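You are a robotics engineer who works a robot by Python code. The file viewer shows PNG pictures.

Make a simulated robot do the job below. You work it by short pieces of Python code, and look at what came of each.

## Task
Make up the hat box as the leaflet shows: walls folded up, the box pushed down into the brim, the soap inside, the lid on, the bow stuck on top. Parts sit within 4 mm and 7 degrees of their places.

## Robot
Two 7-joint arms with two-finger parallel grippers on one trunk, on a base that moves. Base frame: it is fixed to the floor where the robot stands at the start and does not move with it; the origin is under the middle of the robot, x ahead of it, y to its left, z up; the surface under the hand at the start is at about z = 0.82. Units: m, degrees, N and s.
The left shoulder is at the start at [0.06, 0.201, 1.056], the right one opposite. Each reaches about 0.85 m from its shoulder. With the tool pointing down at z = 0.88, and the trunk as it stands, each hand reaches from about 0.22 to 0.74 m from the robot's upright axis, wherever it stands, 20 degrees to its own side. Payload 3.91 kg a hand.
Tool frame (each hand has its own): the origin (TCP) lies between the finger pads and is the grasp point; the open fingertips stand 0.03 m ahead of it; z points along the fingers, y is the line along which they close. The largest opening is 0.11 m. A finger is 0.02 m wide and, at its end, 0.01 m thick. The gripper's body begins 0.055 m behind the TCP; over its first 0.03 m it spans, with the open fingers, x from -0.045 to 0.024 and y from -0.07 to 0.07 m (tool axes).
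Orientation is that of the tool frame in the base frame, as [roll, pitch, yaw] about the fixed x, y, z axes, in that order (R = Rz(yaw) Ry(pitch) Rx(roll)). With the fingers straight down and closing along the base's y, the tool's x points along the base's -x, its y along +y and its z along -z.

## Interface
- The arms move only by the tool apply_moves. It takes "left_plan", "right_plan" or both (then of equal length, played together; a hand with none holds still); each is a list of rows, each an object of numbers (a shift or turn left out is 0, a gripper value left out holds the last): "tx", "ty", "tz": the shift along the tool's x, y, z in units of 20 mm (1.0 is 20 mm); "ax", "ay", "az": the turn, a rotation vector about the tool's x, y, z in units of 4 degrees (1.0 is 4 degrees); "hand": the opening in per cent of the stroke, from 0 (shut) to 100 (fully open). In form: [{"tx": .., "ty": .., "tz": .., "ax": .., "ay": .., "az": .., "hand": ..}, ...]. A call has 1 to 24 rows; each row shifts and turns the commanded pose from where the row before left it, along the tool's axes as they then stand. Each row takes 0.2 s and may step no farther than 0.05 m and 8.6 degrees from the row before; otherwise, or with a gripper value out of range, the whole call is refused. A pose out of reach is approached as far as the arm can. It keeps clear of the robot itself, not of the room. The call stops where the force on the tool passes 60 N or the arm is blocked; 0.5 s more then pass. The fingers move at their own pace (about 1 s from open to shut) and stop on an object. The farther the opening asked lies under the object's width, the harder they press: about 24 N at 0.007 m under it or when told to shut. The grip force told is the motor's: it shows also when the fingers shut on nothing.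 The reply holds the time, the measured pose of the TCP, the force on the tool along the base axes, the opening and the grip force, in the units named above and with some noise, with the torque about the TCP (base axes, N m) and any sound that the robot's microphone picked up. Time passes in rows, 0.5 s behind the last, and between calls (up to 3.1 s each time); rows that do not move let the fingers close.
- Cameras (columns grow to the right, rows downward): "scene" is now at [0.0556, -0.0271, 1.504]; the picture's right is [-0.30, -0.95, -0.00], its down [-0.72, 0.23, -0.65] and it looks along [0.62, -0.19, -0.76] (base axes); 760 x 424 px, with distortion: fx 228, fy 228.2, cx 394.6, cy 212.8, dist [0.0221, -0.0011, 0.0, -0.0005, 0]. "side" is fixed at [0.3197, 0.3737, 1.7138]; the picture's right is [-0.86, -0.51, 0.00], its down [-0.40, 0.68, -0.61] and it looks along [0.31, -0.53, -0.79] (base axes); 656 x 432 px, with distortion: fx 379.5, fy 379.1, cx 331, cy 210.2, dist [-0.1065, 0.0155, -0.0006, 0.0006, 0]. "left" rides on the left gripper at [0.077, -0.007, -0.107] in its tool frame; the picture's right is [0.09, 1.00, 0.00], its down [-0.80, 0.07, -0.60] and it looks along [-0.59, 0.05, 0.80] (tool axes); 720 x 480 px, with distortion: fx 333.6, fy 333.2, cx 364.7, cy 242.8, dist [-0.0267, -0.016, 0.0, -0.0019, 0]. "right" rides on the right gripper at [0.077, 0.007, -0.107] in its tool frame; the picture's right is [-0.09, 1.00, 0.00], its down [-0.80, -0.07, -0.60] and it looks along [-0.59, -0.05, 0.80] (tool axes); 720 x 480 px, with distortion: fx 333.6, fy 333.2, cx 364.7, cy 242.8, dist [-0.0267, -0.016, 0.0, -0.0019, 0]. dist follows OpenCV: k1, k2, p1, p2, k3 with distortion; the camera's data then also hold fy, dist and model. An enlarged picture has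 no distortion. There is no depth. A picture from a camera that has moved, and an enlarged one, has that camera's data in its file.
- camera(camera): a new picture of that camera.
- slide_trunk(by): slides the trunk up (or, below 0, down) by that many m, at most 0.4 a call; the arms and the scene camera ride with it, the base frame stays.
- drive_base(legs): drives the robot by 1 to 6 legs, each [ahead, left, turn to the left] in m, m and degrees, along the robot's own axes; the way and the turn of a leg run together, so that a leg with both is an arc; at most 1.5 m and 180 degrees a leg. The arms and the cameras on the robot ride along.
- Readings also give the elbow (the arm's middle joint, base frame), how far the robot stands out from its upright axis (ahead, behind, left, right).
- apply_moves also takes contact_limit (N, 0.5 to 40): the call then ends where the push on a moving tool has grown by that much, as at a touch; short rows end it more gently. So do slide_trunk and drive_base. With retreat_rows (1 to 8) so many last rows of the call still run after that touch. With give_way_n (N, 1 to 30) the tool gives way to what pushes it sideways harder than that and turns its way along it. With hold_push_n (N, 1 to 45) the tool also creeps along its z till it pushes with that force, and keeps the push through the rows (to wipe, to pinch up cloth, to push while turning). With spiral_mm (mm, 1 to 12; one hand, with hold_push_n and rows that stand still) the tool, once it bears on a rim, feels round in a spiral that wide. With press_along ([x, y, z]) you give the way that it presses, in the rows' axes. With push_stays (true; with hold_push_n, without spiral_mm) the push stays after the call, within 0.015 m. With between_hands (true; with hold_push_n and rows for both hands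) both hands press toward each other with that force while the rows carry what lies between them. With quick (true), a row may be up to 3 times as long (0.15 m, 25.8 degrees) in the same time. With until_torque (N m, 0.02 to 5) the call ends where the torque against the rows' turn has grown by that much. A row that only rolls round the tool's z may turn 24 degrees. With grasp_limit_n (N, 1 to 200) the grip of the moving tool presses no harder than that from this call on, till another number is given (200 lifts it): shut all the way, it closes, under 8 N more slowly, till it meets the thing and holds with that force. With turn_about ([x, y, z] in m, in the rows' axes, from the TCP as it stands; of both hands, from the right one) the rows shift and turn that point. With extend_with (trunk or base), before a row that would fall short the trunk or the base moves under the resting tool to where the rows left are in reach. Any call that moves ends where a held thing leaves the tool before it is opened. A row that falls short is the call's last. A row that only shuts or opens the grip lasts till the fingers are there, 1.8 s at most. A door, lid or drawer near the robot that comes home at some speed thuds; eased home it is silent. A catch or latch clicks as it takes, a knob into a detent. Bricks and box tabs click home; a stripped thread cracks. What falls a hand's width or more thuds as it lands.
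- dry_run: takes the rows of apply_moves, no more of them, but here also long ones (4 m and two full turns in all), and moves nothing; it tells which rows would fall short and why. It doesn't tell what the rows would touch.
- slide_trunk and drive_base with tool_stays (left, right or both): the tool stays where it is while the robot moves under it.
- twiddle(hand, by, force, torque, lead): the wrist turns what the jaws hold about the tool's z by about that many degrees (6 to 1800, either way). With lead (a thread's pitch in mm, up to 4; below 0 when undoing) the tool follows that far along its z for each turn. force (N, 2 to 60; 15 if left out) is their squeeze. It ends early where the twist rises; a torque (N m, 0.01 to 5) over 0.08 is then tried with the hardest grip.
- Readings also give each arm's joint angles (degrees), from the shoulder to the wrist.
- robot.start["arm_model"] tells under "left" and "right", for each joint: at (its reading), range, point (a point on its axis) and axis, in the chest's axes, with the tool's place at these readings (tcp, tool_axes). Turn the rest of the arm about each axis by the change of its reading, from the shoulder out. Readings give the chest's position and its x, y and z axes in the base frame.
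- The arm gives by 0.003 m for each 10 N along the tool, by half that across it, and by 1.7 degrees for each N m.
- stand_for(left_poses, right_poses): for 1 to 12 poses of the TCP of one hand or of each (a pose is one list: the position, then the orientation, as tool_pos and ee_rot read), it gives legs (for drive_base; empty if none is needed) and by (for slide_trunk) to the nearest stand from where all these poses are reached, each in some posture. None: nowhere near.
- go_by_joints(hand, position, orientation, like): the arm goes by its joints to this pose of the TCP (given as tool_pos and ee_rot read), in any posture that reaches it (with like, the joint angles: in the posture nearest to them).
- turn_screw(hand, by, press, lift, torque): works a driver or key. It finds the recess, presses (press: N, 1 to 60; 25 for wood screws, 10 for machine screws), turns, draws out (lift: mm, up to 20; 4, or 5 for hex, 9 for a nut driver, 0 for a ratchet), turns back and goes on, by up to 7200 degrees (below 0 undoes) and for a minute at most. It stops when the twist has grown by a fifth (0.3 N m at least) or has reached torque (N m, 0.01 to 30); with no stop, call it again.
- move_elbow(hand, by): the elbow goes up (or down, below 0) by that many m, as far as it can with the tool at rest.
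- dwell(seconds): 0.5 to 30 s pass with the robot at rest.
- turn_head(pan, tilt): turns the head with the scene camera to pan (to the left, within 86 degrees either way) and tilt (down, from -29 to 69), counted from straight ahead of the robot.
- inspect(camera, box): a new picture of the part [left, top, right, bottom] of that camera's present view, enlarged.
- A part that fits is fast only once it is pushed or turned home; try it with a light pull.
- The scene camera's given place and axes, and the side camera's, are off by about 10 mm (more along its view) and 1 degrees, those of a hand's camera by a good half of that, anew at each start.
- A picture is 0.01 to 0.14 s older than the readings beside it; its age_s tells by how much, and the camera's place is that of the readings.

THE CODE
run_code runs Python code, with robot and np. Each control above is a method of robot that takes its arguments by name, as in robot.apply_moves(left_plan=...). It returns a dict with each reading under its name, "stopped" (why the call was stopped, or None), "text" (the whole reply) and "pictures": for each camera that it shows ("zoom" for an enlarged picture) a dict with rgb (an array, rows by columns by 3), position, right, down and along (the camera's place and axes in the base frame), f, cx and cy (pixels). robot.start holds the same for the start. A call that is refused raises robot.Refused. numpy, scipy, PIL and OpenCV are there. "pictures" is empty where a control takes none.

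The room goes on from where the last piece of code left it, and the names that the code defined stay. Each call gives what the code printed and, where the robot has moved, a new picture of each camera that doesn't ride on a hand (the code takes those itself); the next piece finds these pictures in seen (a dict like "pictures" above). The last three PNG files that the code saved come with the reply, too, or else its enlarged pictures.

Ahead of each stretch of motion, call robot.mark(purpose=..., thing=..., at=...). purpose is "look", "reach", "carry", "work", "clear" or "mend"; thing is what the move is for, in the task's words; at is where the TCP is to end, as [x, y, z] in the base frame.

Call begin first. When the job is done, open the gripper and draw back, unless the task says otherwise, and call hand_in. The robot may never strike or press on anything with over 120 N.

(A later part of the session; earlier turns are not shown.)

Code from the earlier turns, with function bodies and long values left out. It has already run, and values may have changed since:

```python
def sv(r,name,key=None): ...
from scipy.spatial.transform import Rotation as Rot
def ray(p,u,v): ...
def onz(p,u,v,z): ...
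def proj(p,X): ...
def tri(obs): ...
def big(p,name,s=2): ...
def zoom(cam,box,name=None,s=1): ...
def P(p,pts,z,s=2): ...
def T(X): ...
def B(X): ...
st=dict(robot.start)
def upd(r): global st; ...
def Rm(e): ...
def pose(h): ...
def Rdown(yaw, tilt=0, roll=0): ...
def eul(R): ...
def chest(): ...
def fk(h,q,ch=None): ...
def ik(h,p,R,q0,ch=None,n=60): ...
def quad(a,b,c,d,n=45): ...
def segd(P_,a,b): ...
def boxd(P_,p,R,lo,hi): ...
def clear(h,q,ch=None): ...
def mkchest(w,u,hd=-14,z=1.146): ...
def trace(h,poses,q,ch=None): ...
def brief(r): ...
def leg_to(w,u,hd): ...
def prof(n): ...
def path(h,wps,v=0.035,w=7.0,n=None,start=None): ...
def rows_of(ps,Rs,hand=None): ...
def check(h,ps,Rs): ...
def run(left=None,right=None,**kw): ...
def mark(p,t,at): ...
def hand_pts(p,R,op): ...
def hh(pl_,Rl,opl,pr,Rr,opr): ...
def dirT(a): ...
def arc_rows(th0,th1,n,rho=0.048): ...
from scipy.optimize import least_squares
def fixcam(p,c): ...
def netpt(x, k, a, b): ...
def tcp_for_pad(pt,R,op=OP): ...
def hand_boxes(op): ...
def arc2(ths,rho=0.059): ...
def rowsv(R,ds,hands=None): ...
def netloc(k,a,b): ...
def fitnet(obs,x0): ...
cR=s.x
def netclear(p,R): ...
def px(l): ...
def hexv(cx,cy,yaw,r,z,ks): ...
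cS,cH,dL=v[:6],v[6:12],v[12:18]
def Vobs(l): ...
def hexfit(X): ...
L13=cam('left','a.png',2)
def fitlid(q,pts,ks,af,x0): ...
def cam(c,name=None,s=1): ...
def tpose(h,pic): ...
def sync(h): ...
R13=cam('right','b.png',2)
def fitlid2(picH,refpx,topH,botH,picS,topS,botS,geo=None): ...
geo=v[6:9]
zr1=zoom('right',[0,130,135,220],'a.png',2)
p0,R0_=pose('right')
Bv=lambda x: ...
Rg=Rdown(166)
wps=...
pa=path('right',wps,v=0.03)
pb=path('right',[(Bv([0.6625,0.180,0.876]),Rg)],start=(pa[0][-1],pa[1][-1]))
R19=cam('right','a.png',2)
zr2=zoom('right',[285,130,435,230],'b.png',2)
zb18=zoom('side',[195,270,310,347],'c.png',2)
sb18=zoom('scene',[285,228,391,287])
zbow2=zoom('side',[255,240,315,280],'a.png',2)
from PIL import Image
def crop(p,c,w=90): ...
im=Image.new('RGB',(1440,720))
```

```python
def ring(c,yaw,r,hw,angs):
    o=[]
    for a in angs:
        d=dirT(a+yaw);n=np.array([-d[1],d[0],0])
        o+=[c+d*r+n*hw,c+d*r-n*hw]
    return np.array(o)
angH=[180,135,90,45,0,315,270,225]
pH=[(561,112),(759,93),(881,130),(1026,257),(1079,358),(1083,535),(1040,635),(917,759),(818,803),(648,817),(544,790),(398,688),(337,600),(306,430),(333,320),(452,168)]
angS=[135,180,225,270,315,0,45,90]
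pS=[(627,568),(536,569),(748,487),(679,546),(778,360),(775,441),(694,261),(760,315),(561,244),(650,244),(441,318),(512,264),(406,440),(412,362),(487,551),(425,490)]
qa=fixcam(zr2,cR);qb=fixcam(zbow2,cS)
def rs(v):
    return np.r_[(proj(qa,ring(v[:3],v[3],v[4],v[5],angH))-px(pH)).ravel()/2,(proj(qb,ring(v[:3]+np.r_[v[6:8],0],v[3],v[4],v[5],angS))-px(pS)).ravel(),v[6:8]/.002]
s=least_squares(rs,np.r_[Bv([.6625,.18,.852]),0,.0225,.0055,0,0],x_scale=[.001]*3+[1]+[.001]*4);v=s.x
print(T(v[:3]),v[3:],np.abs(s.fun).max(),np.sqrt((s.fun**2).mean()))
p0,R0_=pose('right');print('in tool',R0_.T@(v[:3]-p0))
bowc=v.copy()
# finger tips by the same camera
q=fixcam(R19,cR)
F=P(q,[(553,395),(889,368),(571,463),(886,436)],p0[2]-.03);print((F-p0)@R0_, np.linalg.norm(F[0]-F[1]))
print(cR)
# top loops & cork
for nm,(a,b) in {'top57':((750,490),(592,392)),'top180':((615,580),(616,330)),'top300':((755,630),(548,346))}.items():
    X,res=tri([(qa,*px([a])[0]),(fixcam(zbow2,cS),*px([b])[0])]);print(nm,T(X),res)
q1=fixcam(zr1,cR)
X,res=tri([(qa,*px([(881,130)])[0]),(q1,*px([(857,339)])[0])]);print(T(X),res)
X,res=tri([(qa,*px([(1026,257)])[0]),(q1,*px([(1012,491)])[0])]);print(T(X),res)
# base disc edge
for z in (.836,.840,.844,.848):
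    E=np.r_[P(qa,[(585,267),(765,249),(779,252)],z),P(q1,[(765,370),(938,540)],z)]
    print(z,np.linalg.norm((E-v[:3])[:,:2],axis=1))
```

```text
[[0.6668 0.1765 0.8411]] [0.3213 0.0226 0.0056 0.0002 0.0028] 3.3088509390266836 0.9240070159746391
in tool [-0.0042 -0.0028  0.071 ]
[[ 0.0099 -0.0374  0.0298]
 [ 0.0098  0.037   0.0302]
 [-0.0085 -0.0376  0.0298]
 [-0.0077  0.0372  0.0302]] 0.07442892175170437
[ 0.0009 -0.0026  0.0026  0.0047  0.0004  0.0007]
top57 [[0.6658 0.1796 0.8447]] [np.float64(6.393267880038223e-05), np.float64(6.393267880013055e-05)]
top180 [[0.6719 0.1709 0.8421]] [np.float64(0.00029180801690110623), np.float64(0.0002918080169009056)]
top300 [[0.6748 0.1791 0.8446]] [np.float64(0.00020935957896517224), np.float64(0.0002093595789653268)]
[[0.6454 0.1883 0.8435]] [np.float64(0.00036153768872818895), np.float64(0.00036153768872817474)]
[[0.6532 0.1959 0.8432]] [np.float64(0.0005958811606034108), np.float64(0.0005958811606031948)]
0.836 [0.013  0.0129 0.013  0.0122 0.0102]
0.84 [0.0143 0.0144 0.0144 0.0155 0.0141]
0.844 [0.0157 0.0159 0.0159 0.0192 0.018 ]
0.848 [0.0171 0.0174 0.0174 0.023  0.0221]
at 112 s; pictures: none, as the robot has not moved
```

```python
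Cc=np.r_[P(qa,[(765,138),(828,178),(570,178),(533,222)],0.821),P(q1,[(830,228),(1137,470),(1020,285),(1110,525),(1100,370)],0.821)]
s=least_squares(lambda c:np.linalg.norm(Cc[:,:2]-c[:2],axis=1)-c[2],np.r_[bowc[:2],.012]);print('cork',T(np.r_[s.x[:2],0]),s.x[2],s.fun)
p0,R0_=pose('right')
pg=Bv([0.6655,0.1768,0.8675])
mark('reach','bow',pg)
pa=path('right',[(Bv([0.665,0.177,0.892]),Rg),(pg,Rg)],n=5)
check('right',*pa)
r=run(right=rows_of(*pa,hand=0.060))
R20=cam('right','a.png',2)
zbow3=zoom('side',[255,240,315,280],'b.png',2)
zr3=zoom('right',[270,160,450,280],'c.png',2)
```

```text
cork [[0.6637 0.1769 0.    ]] 0.011698145409210594 [-0.0006 -0.0007 -0.0003  0.0001  0.0003  0.0003  0.0007 -0.0002  0.0004]
right rows 5 maxerr 0.0001 q [-18.  67. -16.  73.  -7.  44.  16.] {'easel': ('cam', 0.026), 'hatleaf': ('fing', 0.061), 'wall': ('j6', 0.226), 'rack': ('fing', 0.231)}
left T [0.5031 0.6003 1.0604] B [0.6334, 0.4608, 1.0604] [180.0, -0.3, 175.9] F [-0.9, 0.7, 0.4] M [-0.02, -0.02, 0.01] op 0.0496 gf 0.1
right T [0.6643 0.175  0.8678] B [0.6869, 0.0091, 0.8678] [-179.6, 0.2, 165.6] F [0.8, -0.2, 0.5] M [0.01, 0.04, -0.01] op 0.0595 gf 0.1
t 113.6 stopped None base [0.1573, 0.238, -14.1] chest [0.163, 0.2387, 1.1409]
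right [-18.4, 67.2, -16.1, 73.8, -7.5, 43.9, 17.3] {'easel': ('cam', 0.024), 'hatleaf': ('fing', 0.062), 'wall': ('j6', 0.228), 'rack': ('fing', 0.232)}
at 114 s; pictures: scene, side, a.png, b.png, c.png
```

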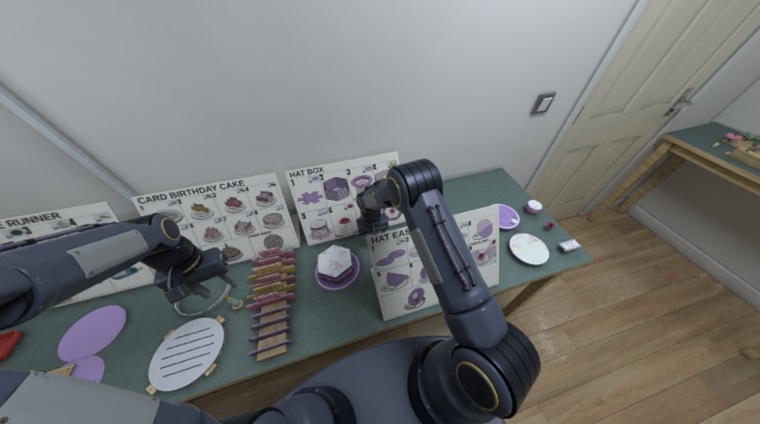

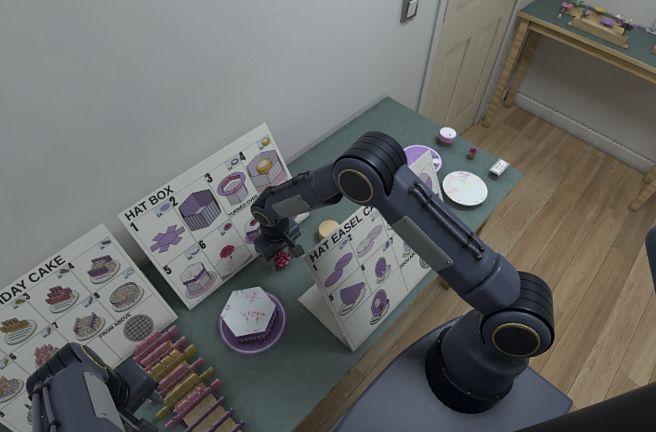

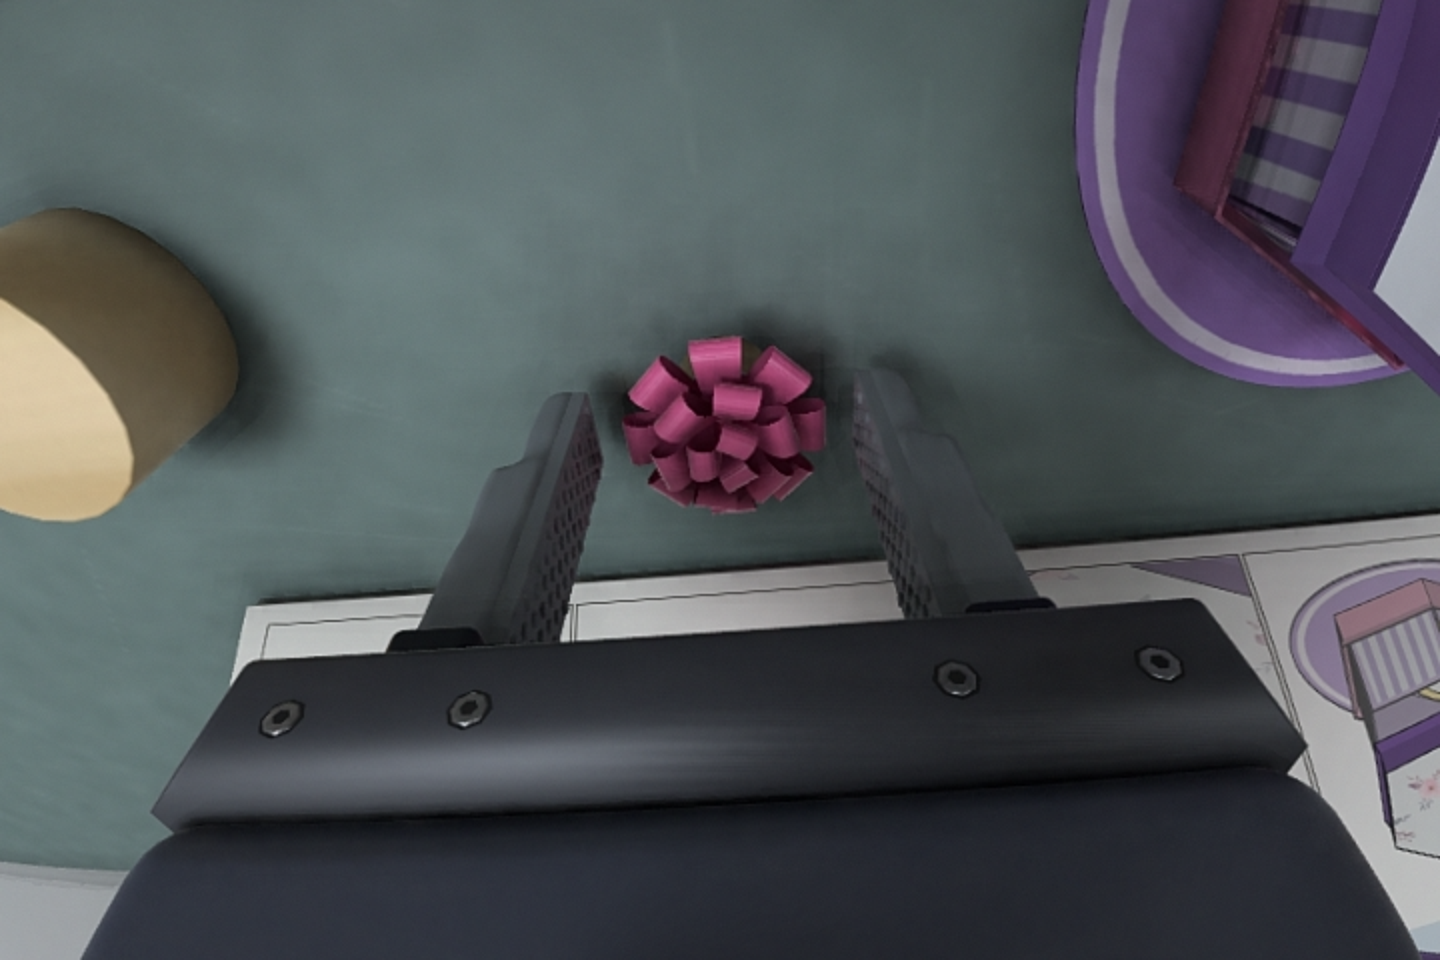

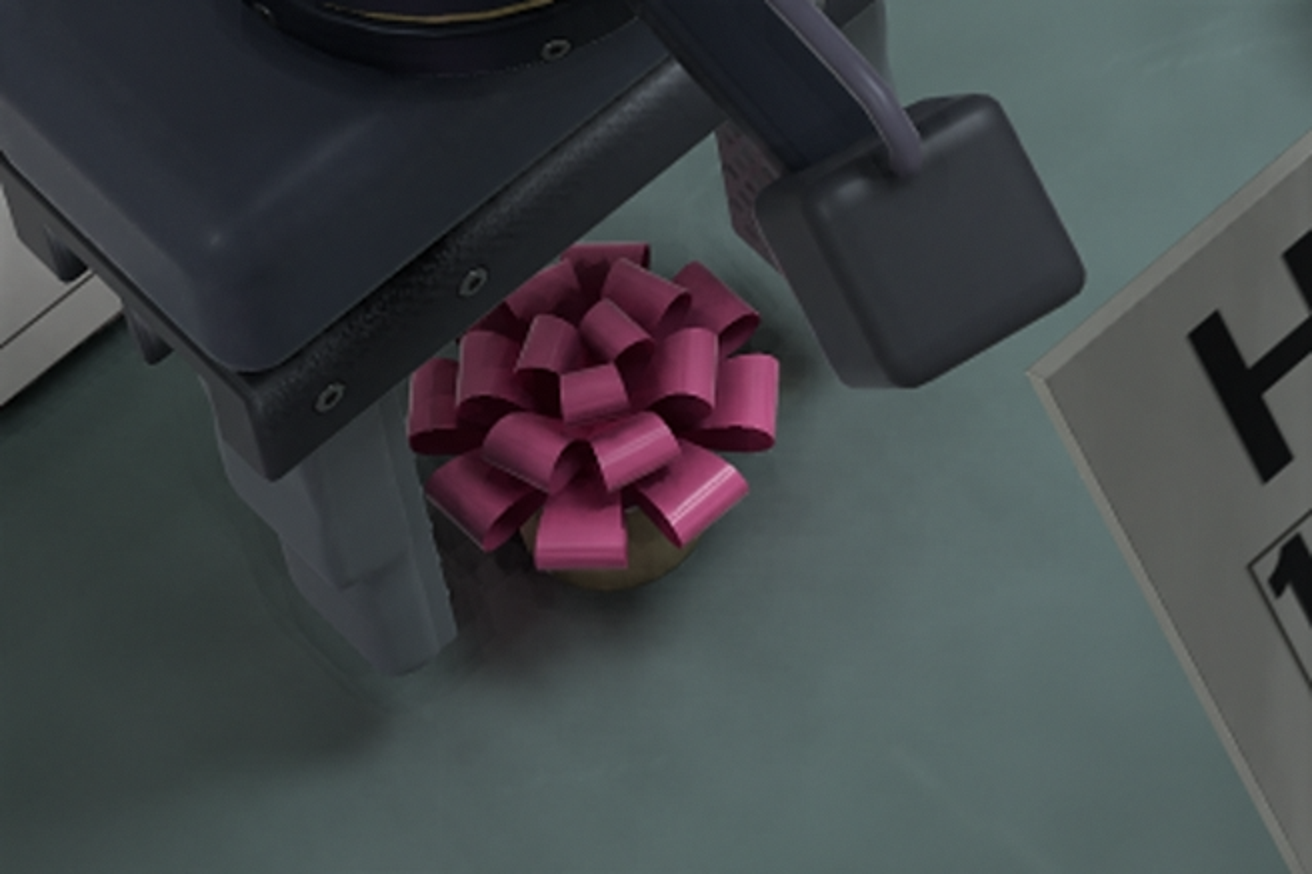

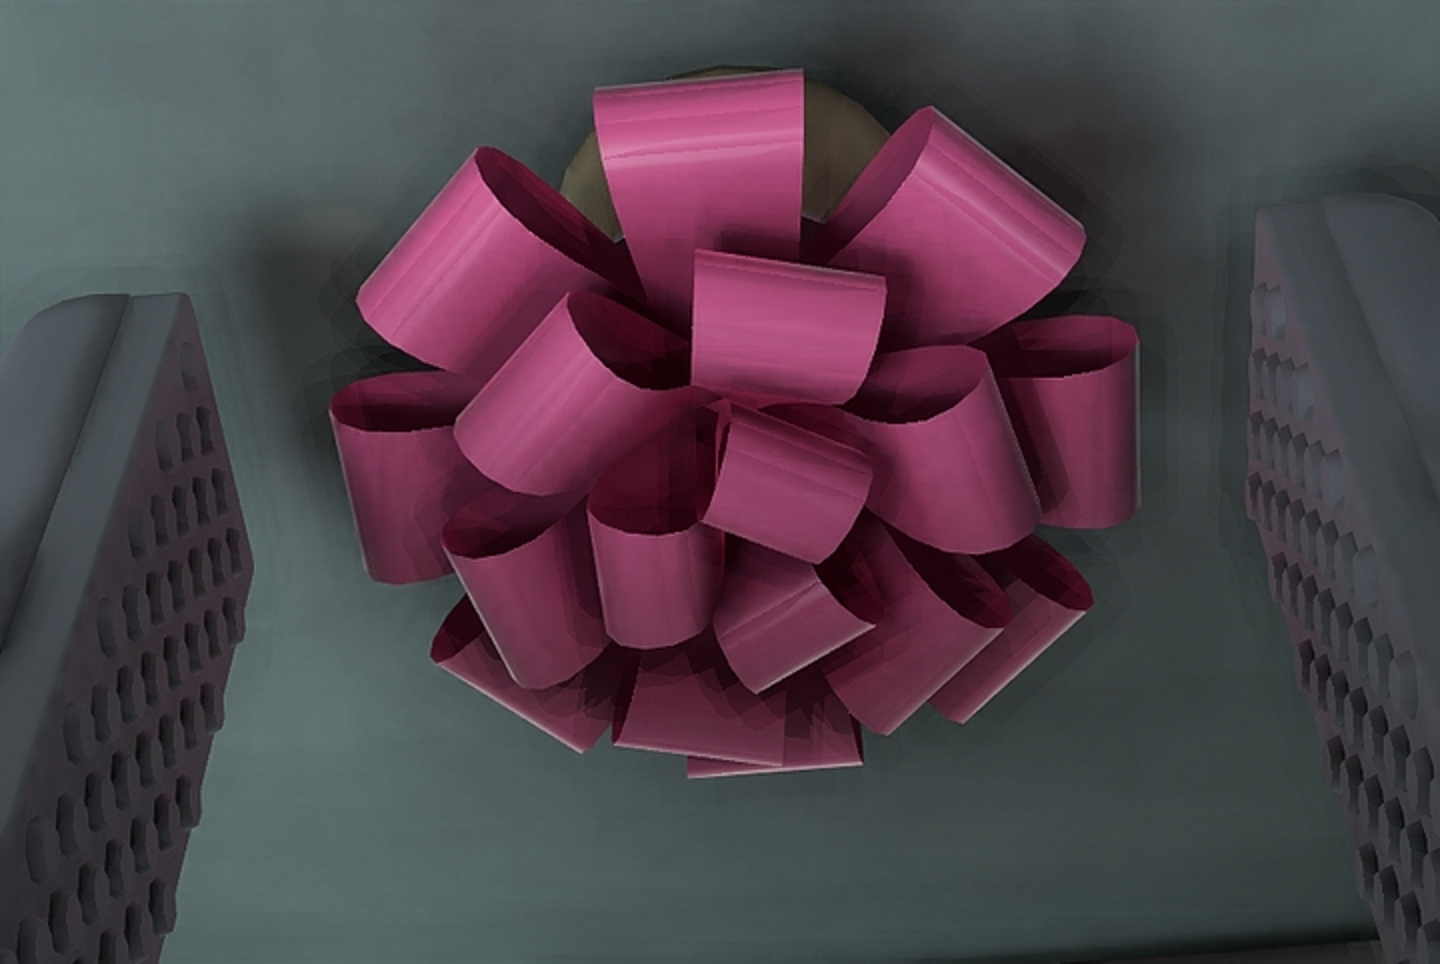

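```python
def fitbow(pic,pts,angs=angH,yaw0=0,tilt=False,c=None,r=0.0226):
    q=fixcam(pic,cR if c is None else c);p0,R0_=pose('right')
    def rs(v):
        X=ring(np.zeros(3),v[3],r,.0056,angs)
        if tilt:X=X@Rot.from_rotvec([v[4],v[5],0]).as_matrix().T
        return (proj(q,X+v[:3])-px(pts)).ravel()
    s=least_squares(rs,np.r_[p0-[0,0,.025],yaw0,0,0],x_scale=[.001]*3+[1,.01,.01]);v=s.x
    print('bow',T(v[:3]),'yaw',v[3],'tilt',np.degrees(v[4:]),'in tool',R0_.T@(v[:3]-p0),'res',np.sqrt((s.fun**2).mean()));return v
pH3=[(594,88),(803,69),(931,107),(1086,235),(1137,330),(1140,510),(1092,603),(962,723),(863,764),(688,777),(582,752),(430,655),(368,573),(329,410),(356,300),(478,147)]
v=fitbow(zr3,pH3);v=fitbow(zr3,pH3,tilt=True)
q3=fixcam(zr3,cR);p0,R0_=pose('right')
F=P(q3,[(186,293),(1257,212),(252,570),(1246,500)],p0[2]-.03);print((F-p0)@R0_, np.linalg.norm(F[0]-F[1]))
```

```text
bow [[0.6659 0.1762 0.8412]] yaw 0.3192665710621087 tilt [0. 0.] in tool [-0.0015  0.0014  0.0266] res 2.0646038211117705
bow [[0.6665 0.1761 0.8401]] yaw 0.1271095281899784 tilt [-1.4253 -1.6595] in tool [-0.0021  0.0013  0.0277] res 1.34515021165595
[[ 0.0096 -0.0287  0.0302]
 [ 0.0097  0.0307  0.0298]
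 [-0.0092 -0.0287  0.0302]
 [-0.009   0.0305  0.0298]] 0.05934449349970975
at 114 s; pictures: none, as the robot has not moved
```

```python
p0,R0_=pose('right')
mark('reach','bow',p0+[0.001,0,-.0015])
rows=[dict(tx=-.001/.02,ty=0.0005/.02,tz=.0015/.02,hand=0.030/.11*100),{'hand':0.030/.11*100},{},{},{}]
r=run(right=rows,grasp_limit_n=5)
R21=cam('right','a.png',2)
zr4=zoom('right',[270,160,450,280],'c.png',2)
```

```text
left T [0.5029 0.6003 1.0605] B [0.6332, 0.4608, 1.0605] [180.0, -0.2, 175.9] F [-0.4, 0.1, 0.2] M [0.0, -0.01, 0.01] op 0.0496 gf 0.1
right T [0.6649 0.1775 0.8668] B [0.6881, 0.0114, 0.8668] [-179.9, 0.1, 165.8] F [0.1, -0.4, 1.0] M [-0.03, 0.0, 0.01] op 0.044 gf 1.2
t 115.0 stopped None base [0.1573, 0.238, -14.1] chest [0.1628, 0.2387, 1.141]
right [-18.2, 67.6, -15.9, 73.4, -7.5, 44.0, 17.2] {'easel': ('cam', 0.024), 'hatleaf': ('fing', 0.062), 'wall': ('j6', 0.228), 'rack': ('fing', 0.231)}
at 115 s; pictures: scene, side, a.png, c.png
```

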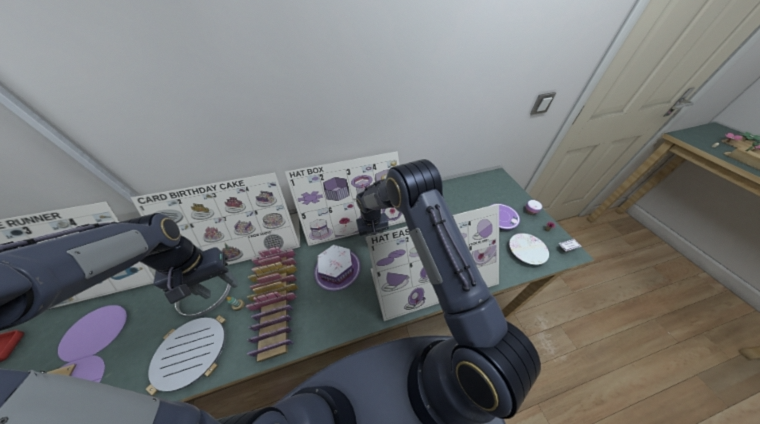

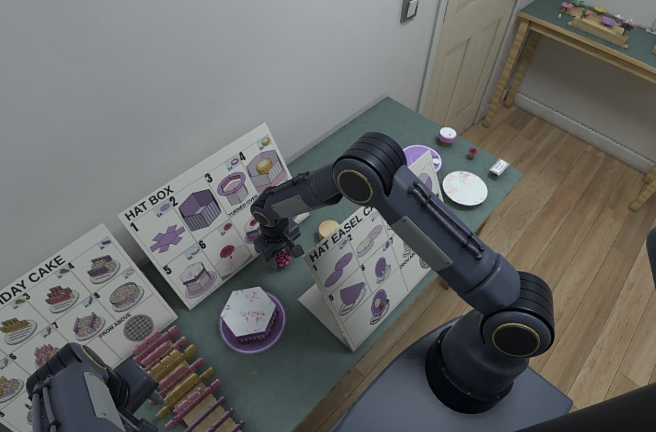

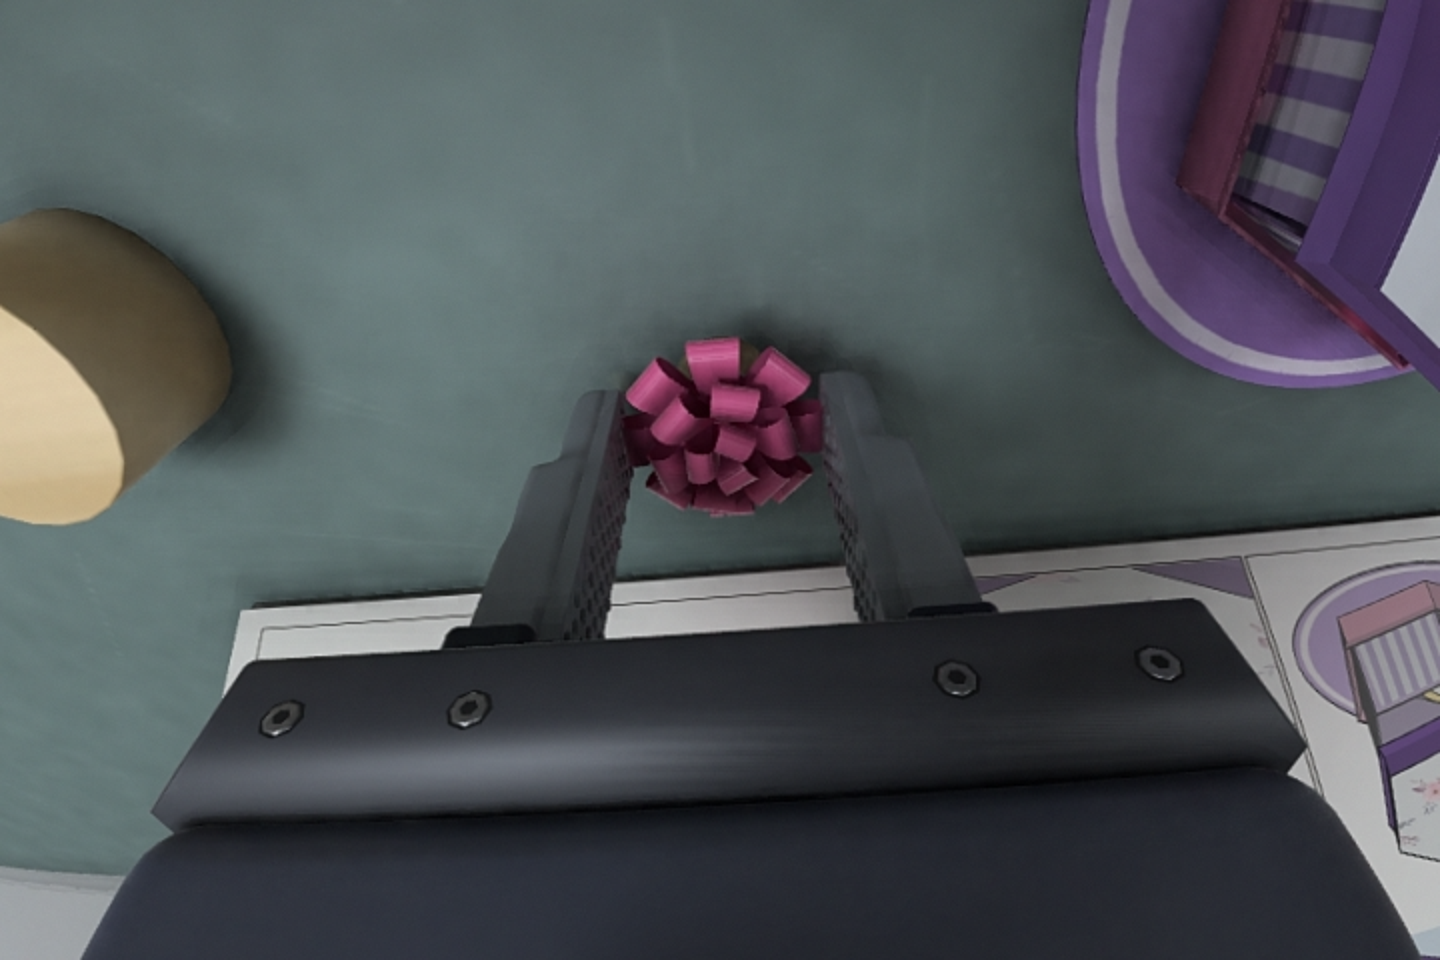

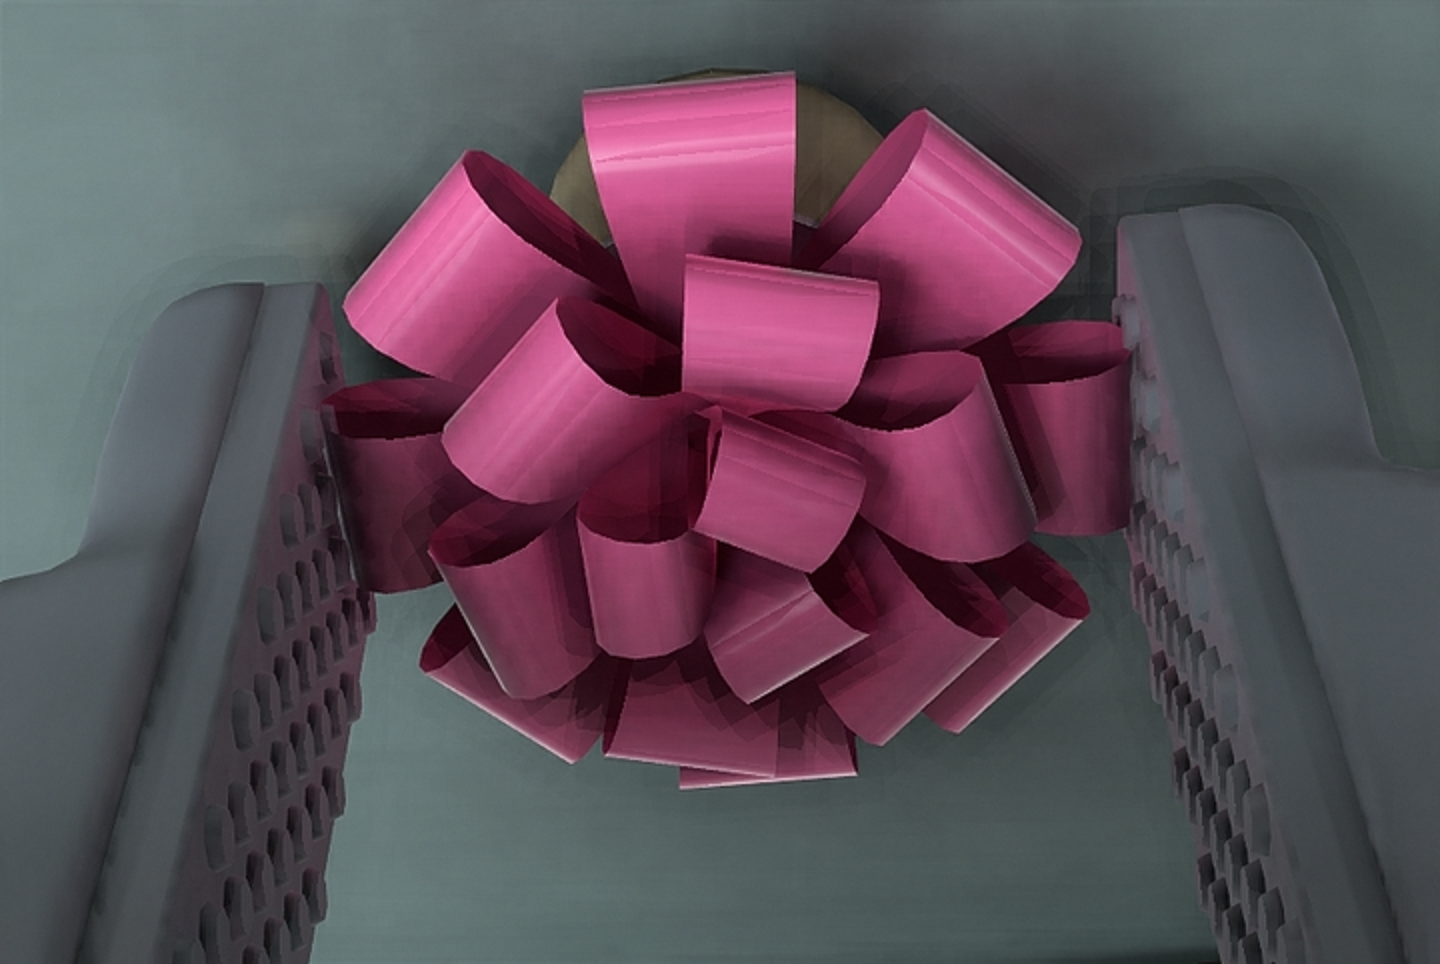

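```python
zr5=zoom('right',[270,160,450,280],'c.png',2)
R22=cam('right')
print(st['right_opening'],st['right_grasp_force'],st['t'])
pH4=[(583,92),(794,72),(924,110),(1082,240),(1132,335),(1135,518),(1089,612),(957,733),(857,774),(680,789),(572,764),(419,665),(357,583),(318,416),(343,306),(467,151)]
v=fitbow(zr4,pH4)
vl,Rn=fitlid2(sb18,{3:(502,708),4:(977,610),6:(1219,580)},{5:(468,394),0:(474,628),1:(725,702),2:(951,528),3:(922,302),4:(689,240)},{0:(484,666),1:(736,739),2:(969,561),3:(939,330)},zb18,{0:(480,744),1:(803,679),2:(926,392),3:(750,183),4:(449,239),5:(307,512)},{0:(491,780),1:(816,713),2:(944,417)},geo)
p0,R0_=pose('right')
Rp=Rdown(192.8)
wps=[(p0+[0,0,.025],R0_),(Bv([0.664,0.200,0.922]),Rdown(167)),(Bv([0.648,0.275,0.936]),Rdown(178)),(Bv([0.610,0.328,0.931]),Rdown(190)),(Bv([0.5955,0.3385,0.921]),Rp)]
pa=path('right',wps,v=0.026)
check('right',*pa);print(T(pa[0]))
```

```text
0.044 1.2 115.0
bow [[0.6647 0.1773 0.8413]] yaw 0.17220304728811855 tilt [0. 0.] in tool [ 0.0003 -0.0002  0.0255] res 2.1782082262824427
top [[0.5966 0.3396 0.8793]] mouth [[0.5965 0.3397 0.8646]] rpy [ 0.1976 -0.3108 86.826 ] af [0.1141 0.1179] h 0.014698518487236831 res 1.522227474167039 0.5986229163913033
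right rows 11 maxerr 0.0001 q [-35.  66.  -9.  76. -12.  49.  12.] {'easel': ('cam', 0.025), 'hatleaf': ('fing', 0.061), 'wall': ('j6', 0.226), 'rack': ('fing', 0.079)}
[[0.6649 0.1775 0.8668]
 [0.6649 0.1775 0.8757]
 [0.6649 0.1775 0.892 ]
 [0.6649 0.1904 0.9151]
 [0.6622 0.2101 0.9259]
 [0.6573 0.2344 0.9319]
 [0.6515 0.2606 0.9354]
 [0.6446 0.2845 0.9359]
 [0.6304 0.3063 0.9345]
 [0.613  0.325  0.9317]
 [0.6017 0.3346 0.9261]
 [0.5955 0.3385 0.921 ]]
at 115 s; pictures: c.png
```

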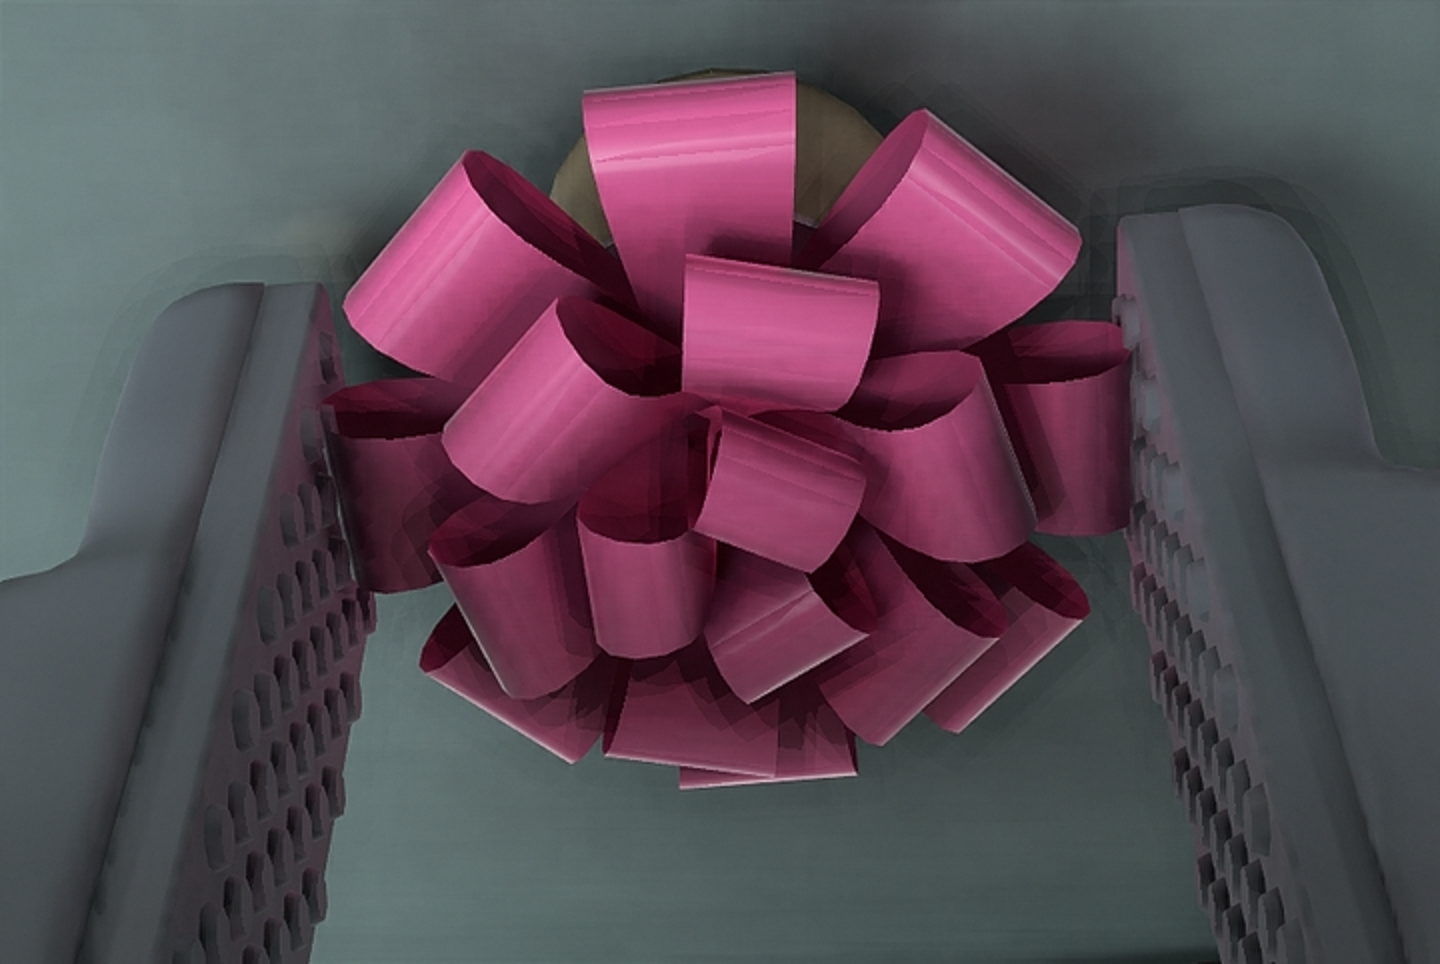

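```python
mark('carry','bow',pa[0][-1])
r=run(right=[{}]+rows_of(*pa))
R23=cam('right','a.png',2)
zb19=zoom('side',[195,270,310,347],'b.png',2)
sb19=zoom('scene',[285,228,391,287],'c.png',2)
zr6=zoom('right',[270,160,450,280])
```

```text
left T [0.5031 0.6008 1.0603] B [0.6335, 0.4612, 1.0603] [180.0, -0.3, 175.9] F [-0.5, 0.2, -1.2] M [0.03, 0.02, -0.01] op 0.0496 gf 0.1
right T [0.5982 0.3383 0.9202] B [0.6623, 0.1835, 0.9202] [180.0, -0.1, -167.3] F [0.7, 0.1, -0.1] M [0.0, 0.0, 0.02] op 0.0433 gf 5.5
t 118.0 stopped None base [0.1573, 0.238, -14.1] chest [0.1629, 0.2392, 1.1409]
right [-34.7, 66.3, -8.8, 75.5, -12.1, 49.4, 12.4] {'easel': ('cam', 0.043), 'hatleaf': ('fing', 0.119), 'wall': ('body', 0.274), 'rack': ('fing', 0.078)}
at 118 s; pictures: scene, side, a.png, b.png, c.png
```

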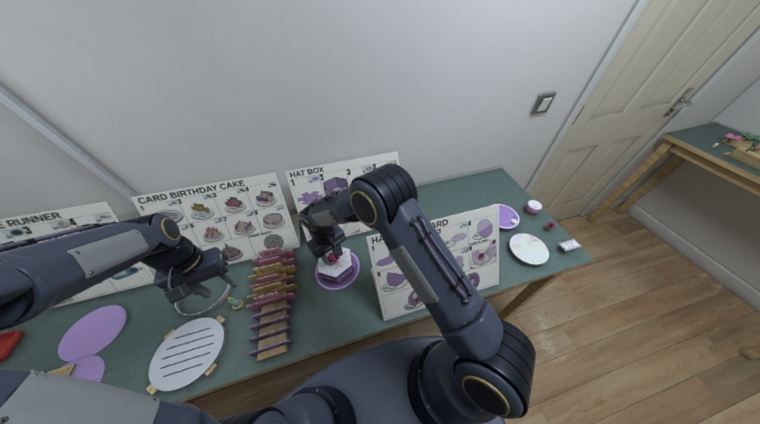

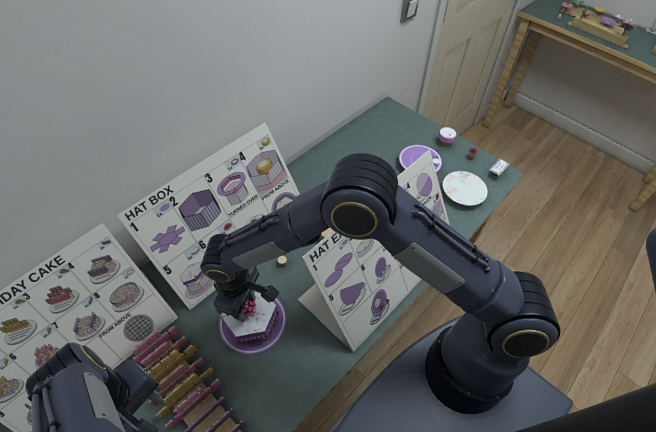

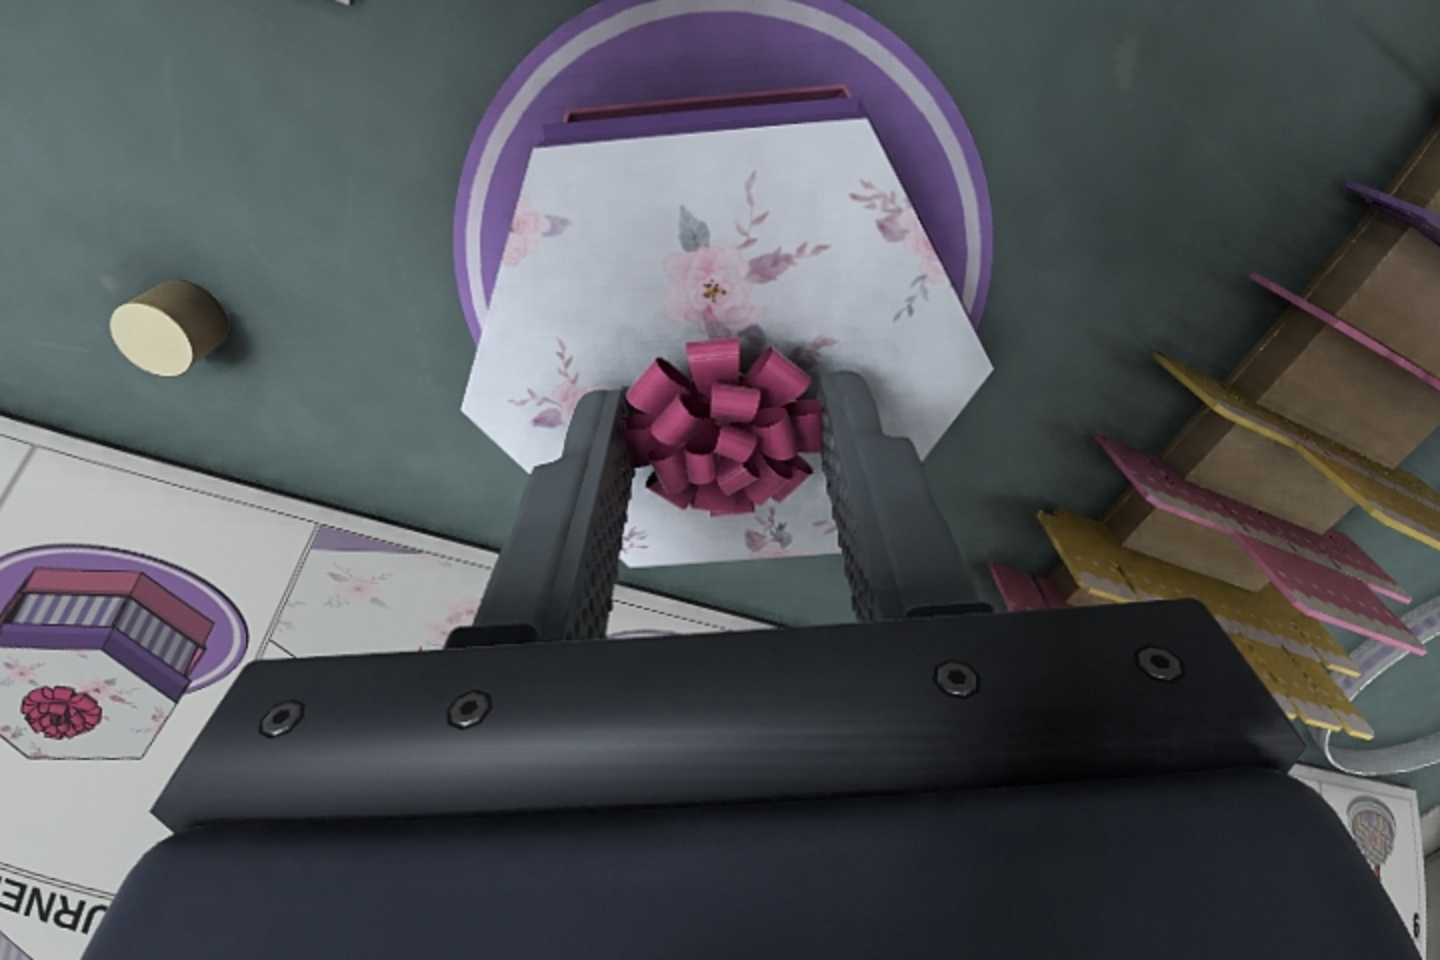

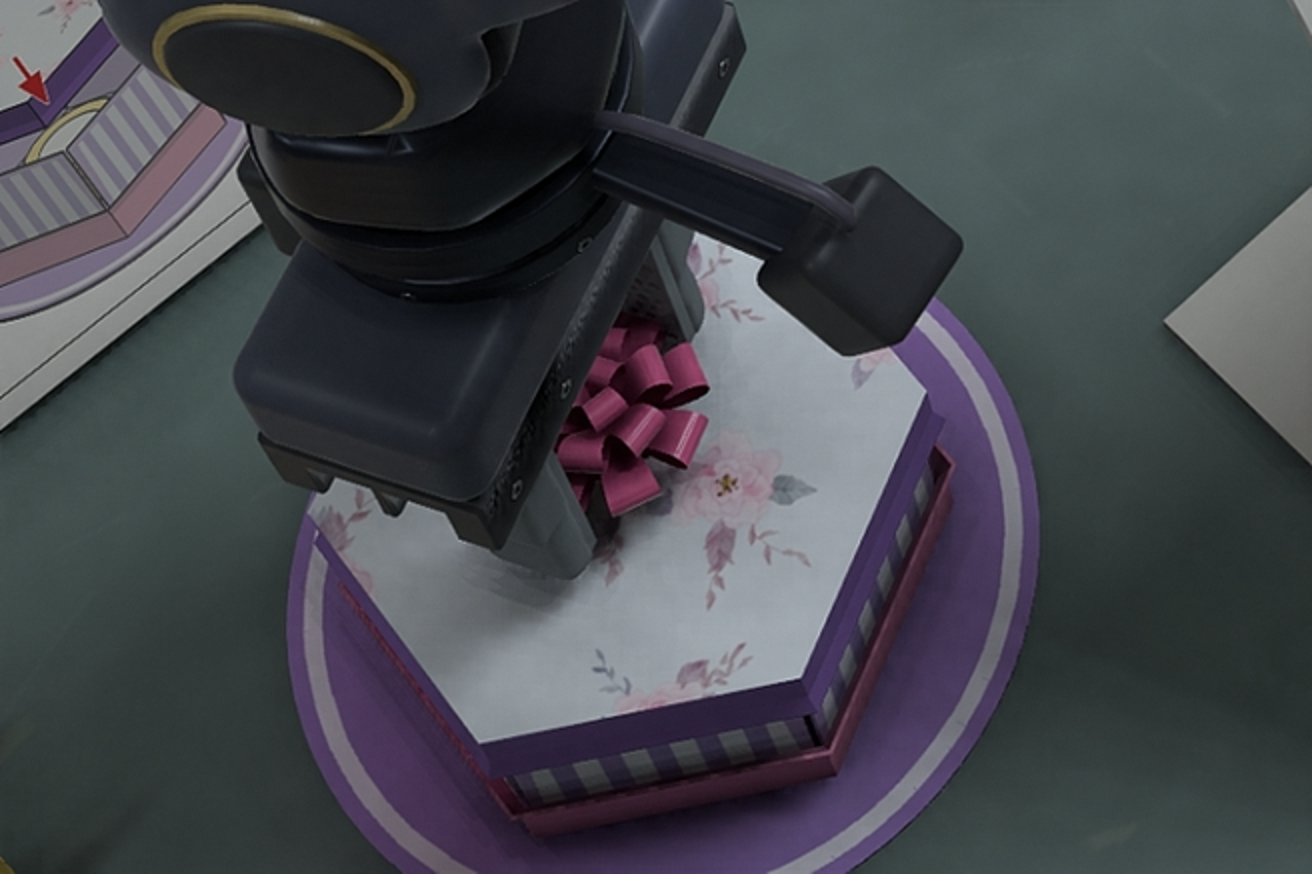

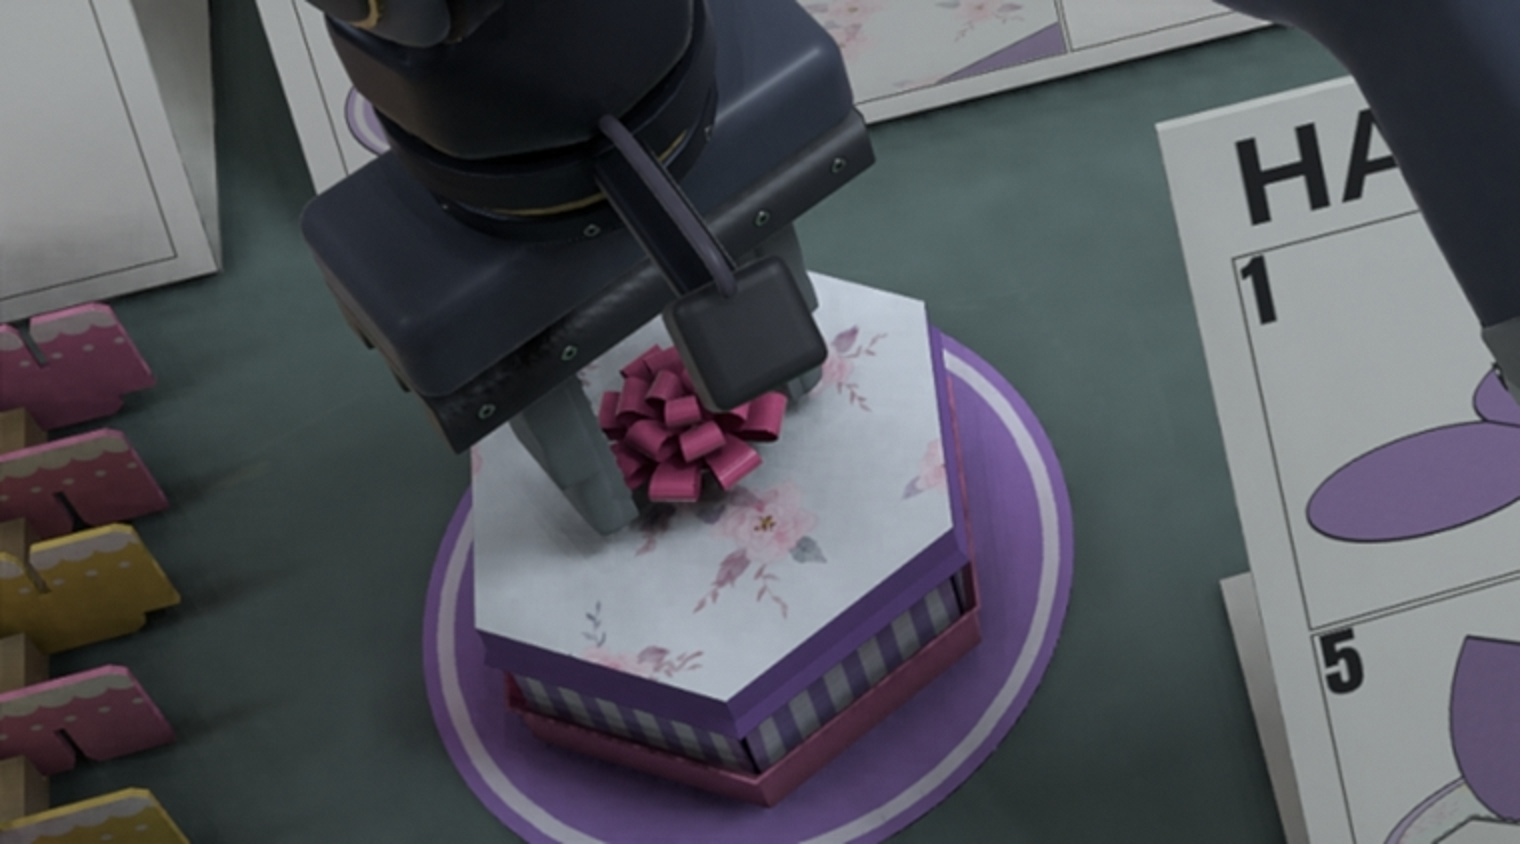

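```python
p0,R0_=pose('right');q=fixcam(R23,cR)
# lid vertices: k=2 (177deg)... use table angles
def lidfit(pic,obs):
    q=fixcam(pic,cR)
    def rs(v):
        X=np.array([v[:3]+dirT(a+v[3])*0.0659 for a in obs]);return (proj(q,X)-px(list(obs.values()))).ravel()
    s=least_squares(rs,np.r_[vl[:3],0],x_scale=[.001]*3+[1]);return s.x,np.sqrt((s.fun**2).mean())
vv,res=lidfit(R23,{236.8:(533,148),176.8:(867,118),116.8:(994,368),296.8:(461,408),356.8:(631,567)})
print(T(vv[:3]),vv[3],res,'in tool',R0_.T@(vv[:3]-p0))
big(zr6,'a.png',2)
# cork height
Cb=P(q,[(180,280),(230,322),(215,295)],0.8190)
for z in (.833,.835,.837,.839):
    Ct=P(q,[(110,322),(130,303),(170,316),(193,350),(168,376),(125,356)],z)
    s=least_squares(lambda c:np.linalg.norm(Ct[:,:2]-c[:2],axis=1)-c[2],np.r_[bowc[:2],.012]);print(z,T(np.r_[s.x[:2],0]),s.x[2],np.linalg.norm(Cb[:,:2]-s.x[:2],axis=1))
# head camera: bow ring vs lid
qh=fixcam(sb19,cH)
print(T(P(qh,[(476,627),(727,701),(953,527),(924,301)],0.8793)))
zc=zoom('right',[40,125,130,200],'b.png',2)
```

```text
[[0.5974 0.3369 0.8768]] -0.38240370668462037 0.38061113519083756 in tool [ 0.0013 -0.0009  0.0434]
0.833 [[0.6682 0.1727 0.    ]] 0.012624136078141696 [0.0157 0.0172 0.0185]
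0.835 [[0.6667 0.1742 0.    ]] 0.012491354606083376 [0.0142 0.0154 0.0164]
0.837 [[0.6652 0.1756 0.    ]] 0.012358573302417067 [0.0128 0.0136 0.0144]
0.839 [[0.6637 0.1771 0.    ]] 0.012225792321105551 [0.0117 0.0119 0.0123]
[[0.5678 0.3988 0.8793]
 [0.5316 0.3436 0.8793]
 [0.5611 0.285  0.8793]
 [0.6267 0.2814 0.8793]]
at 118 s; pictures: a.png, b.png
```

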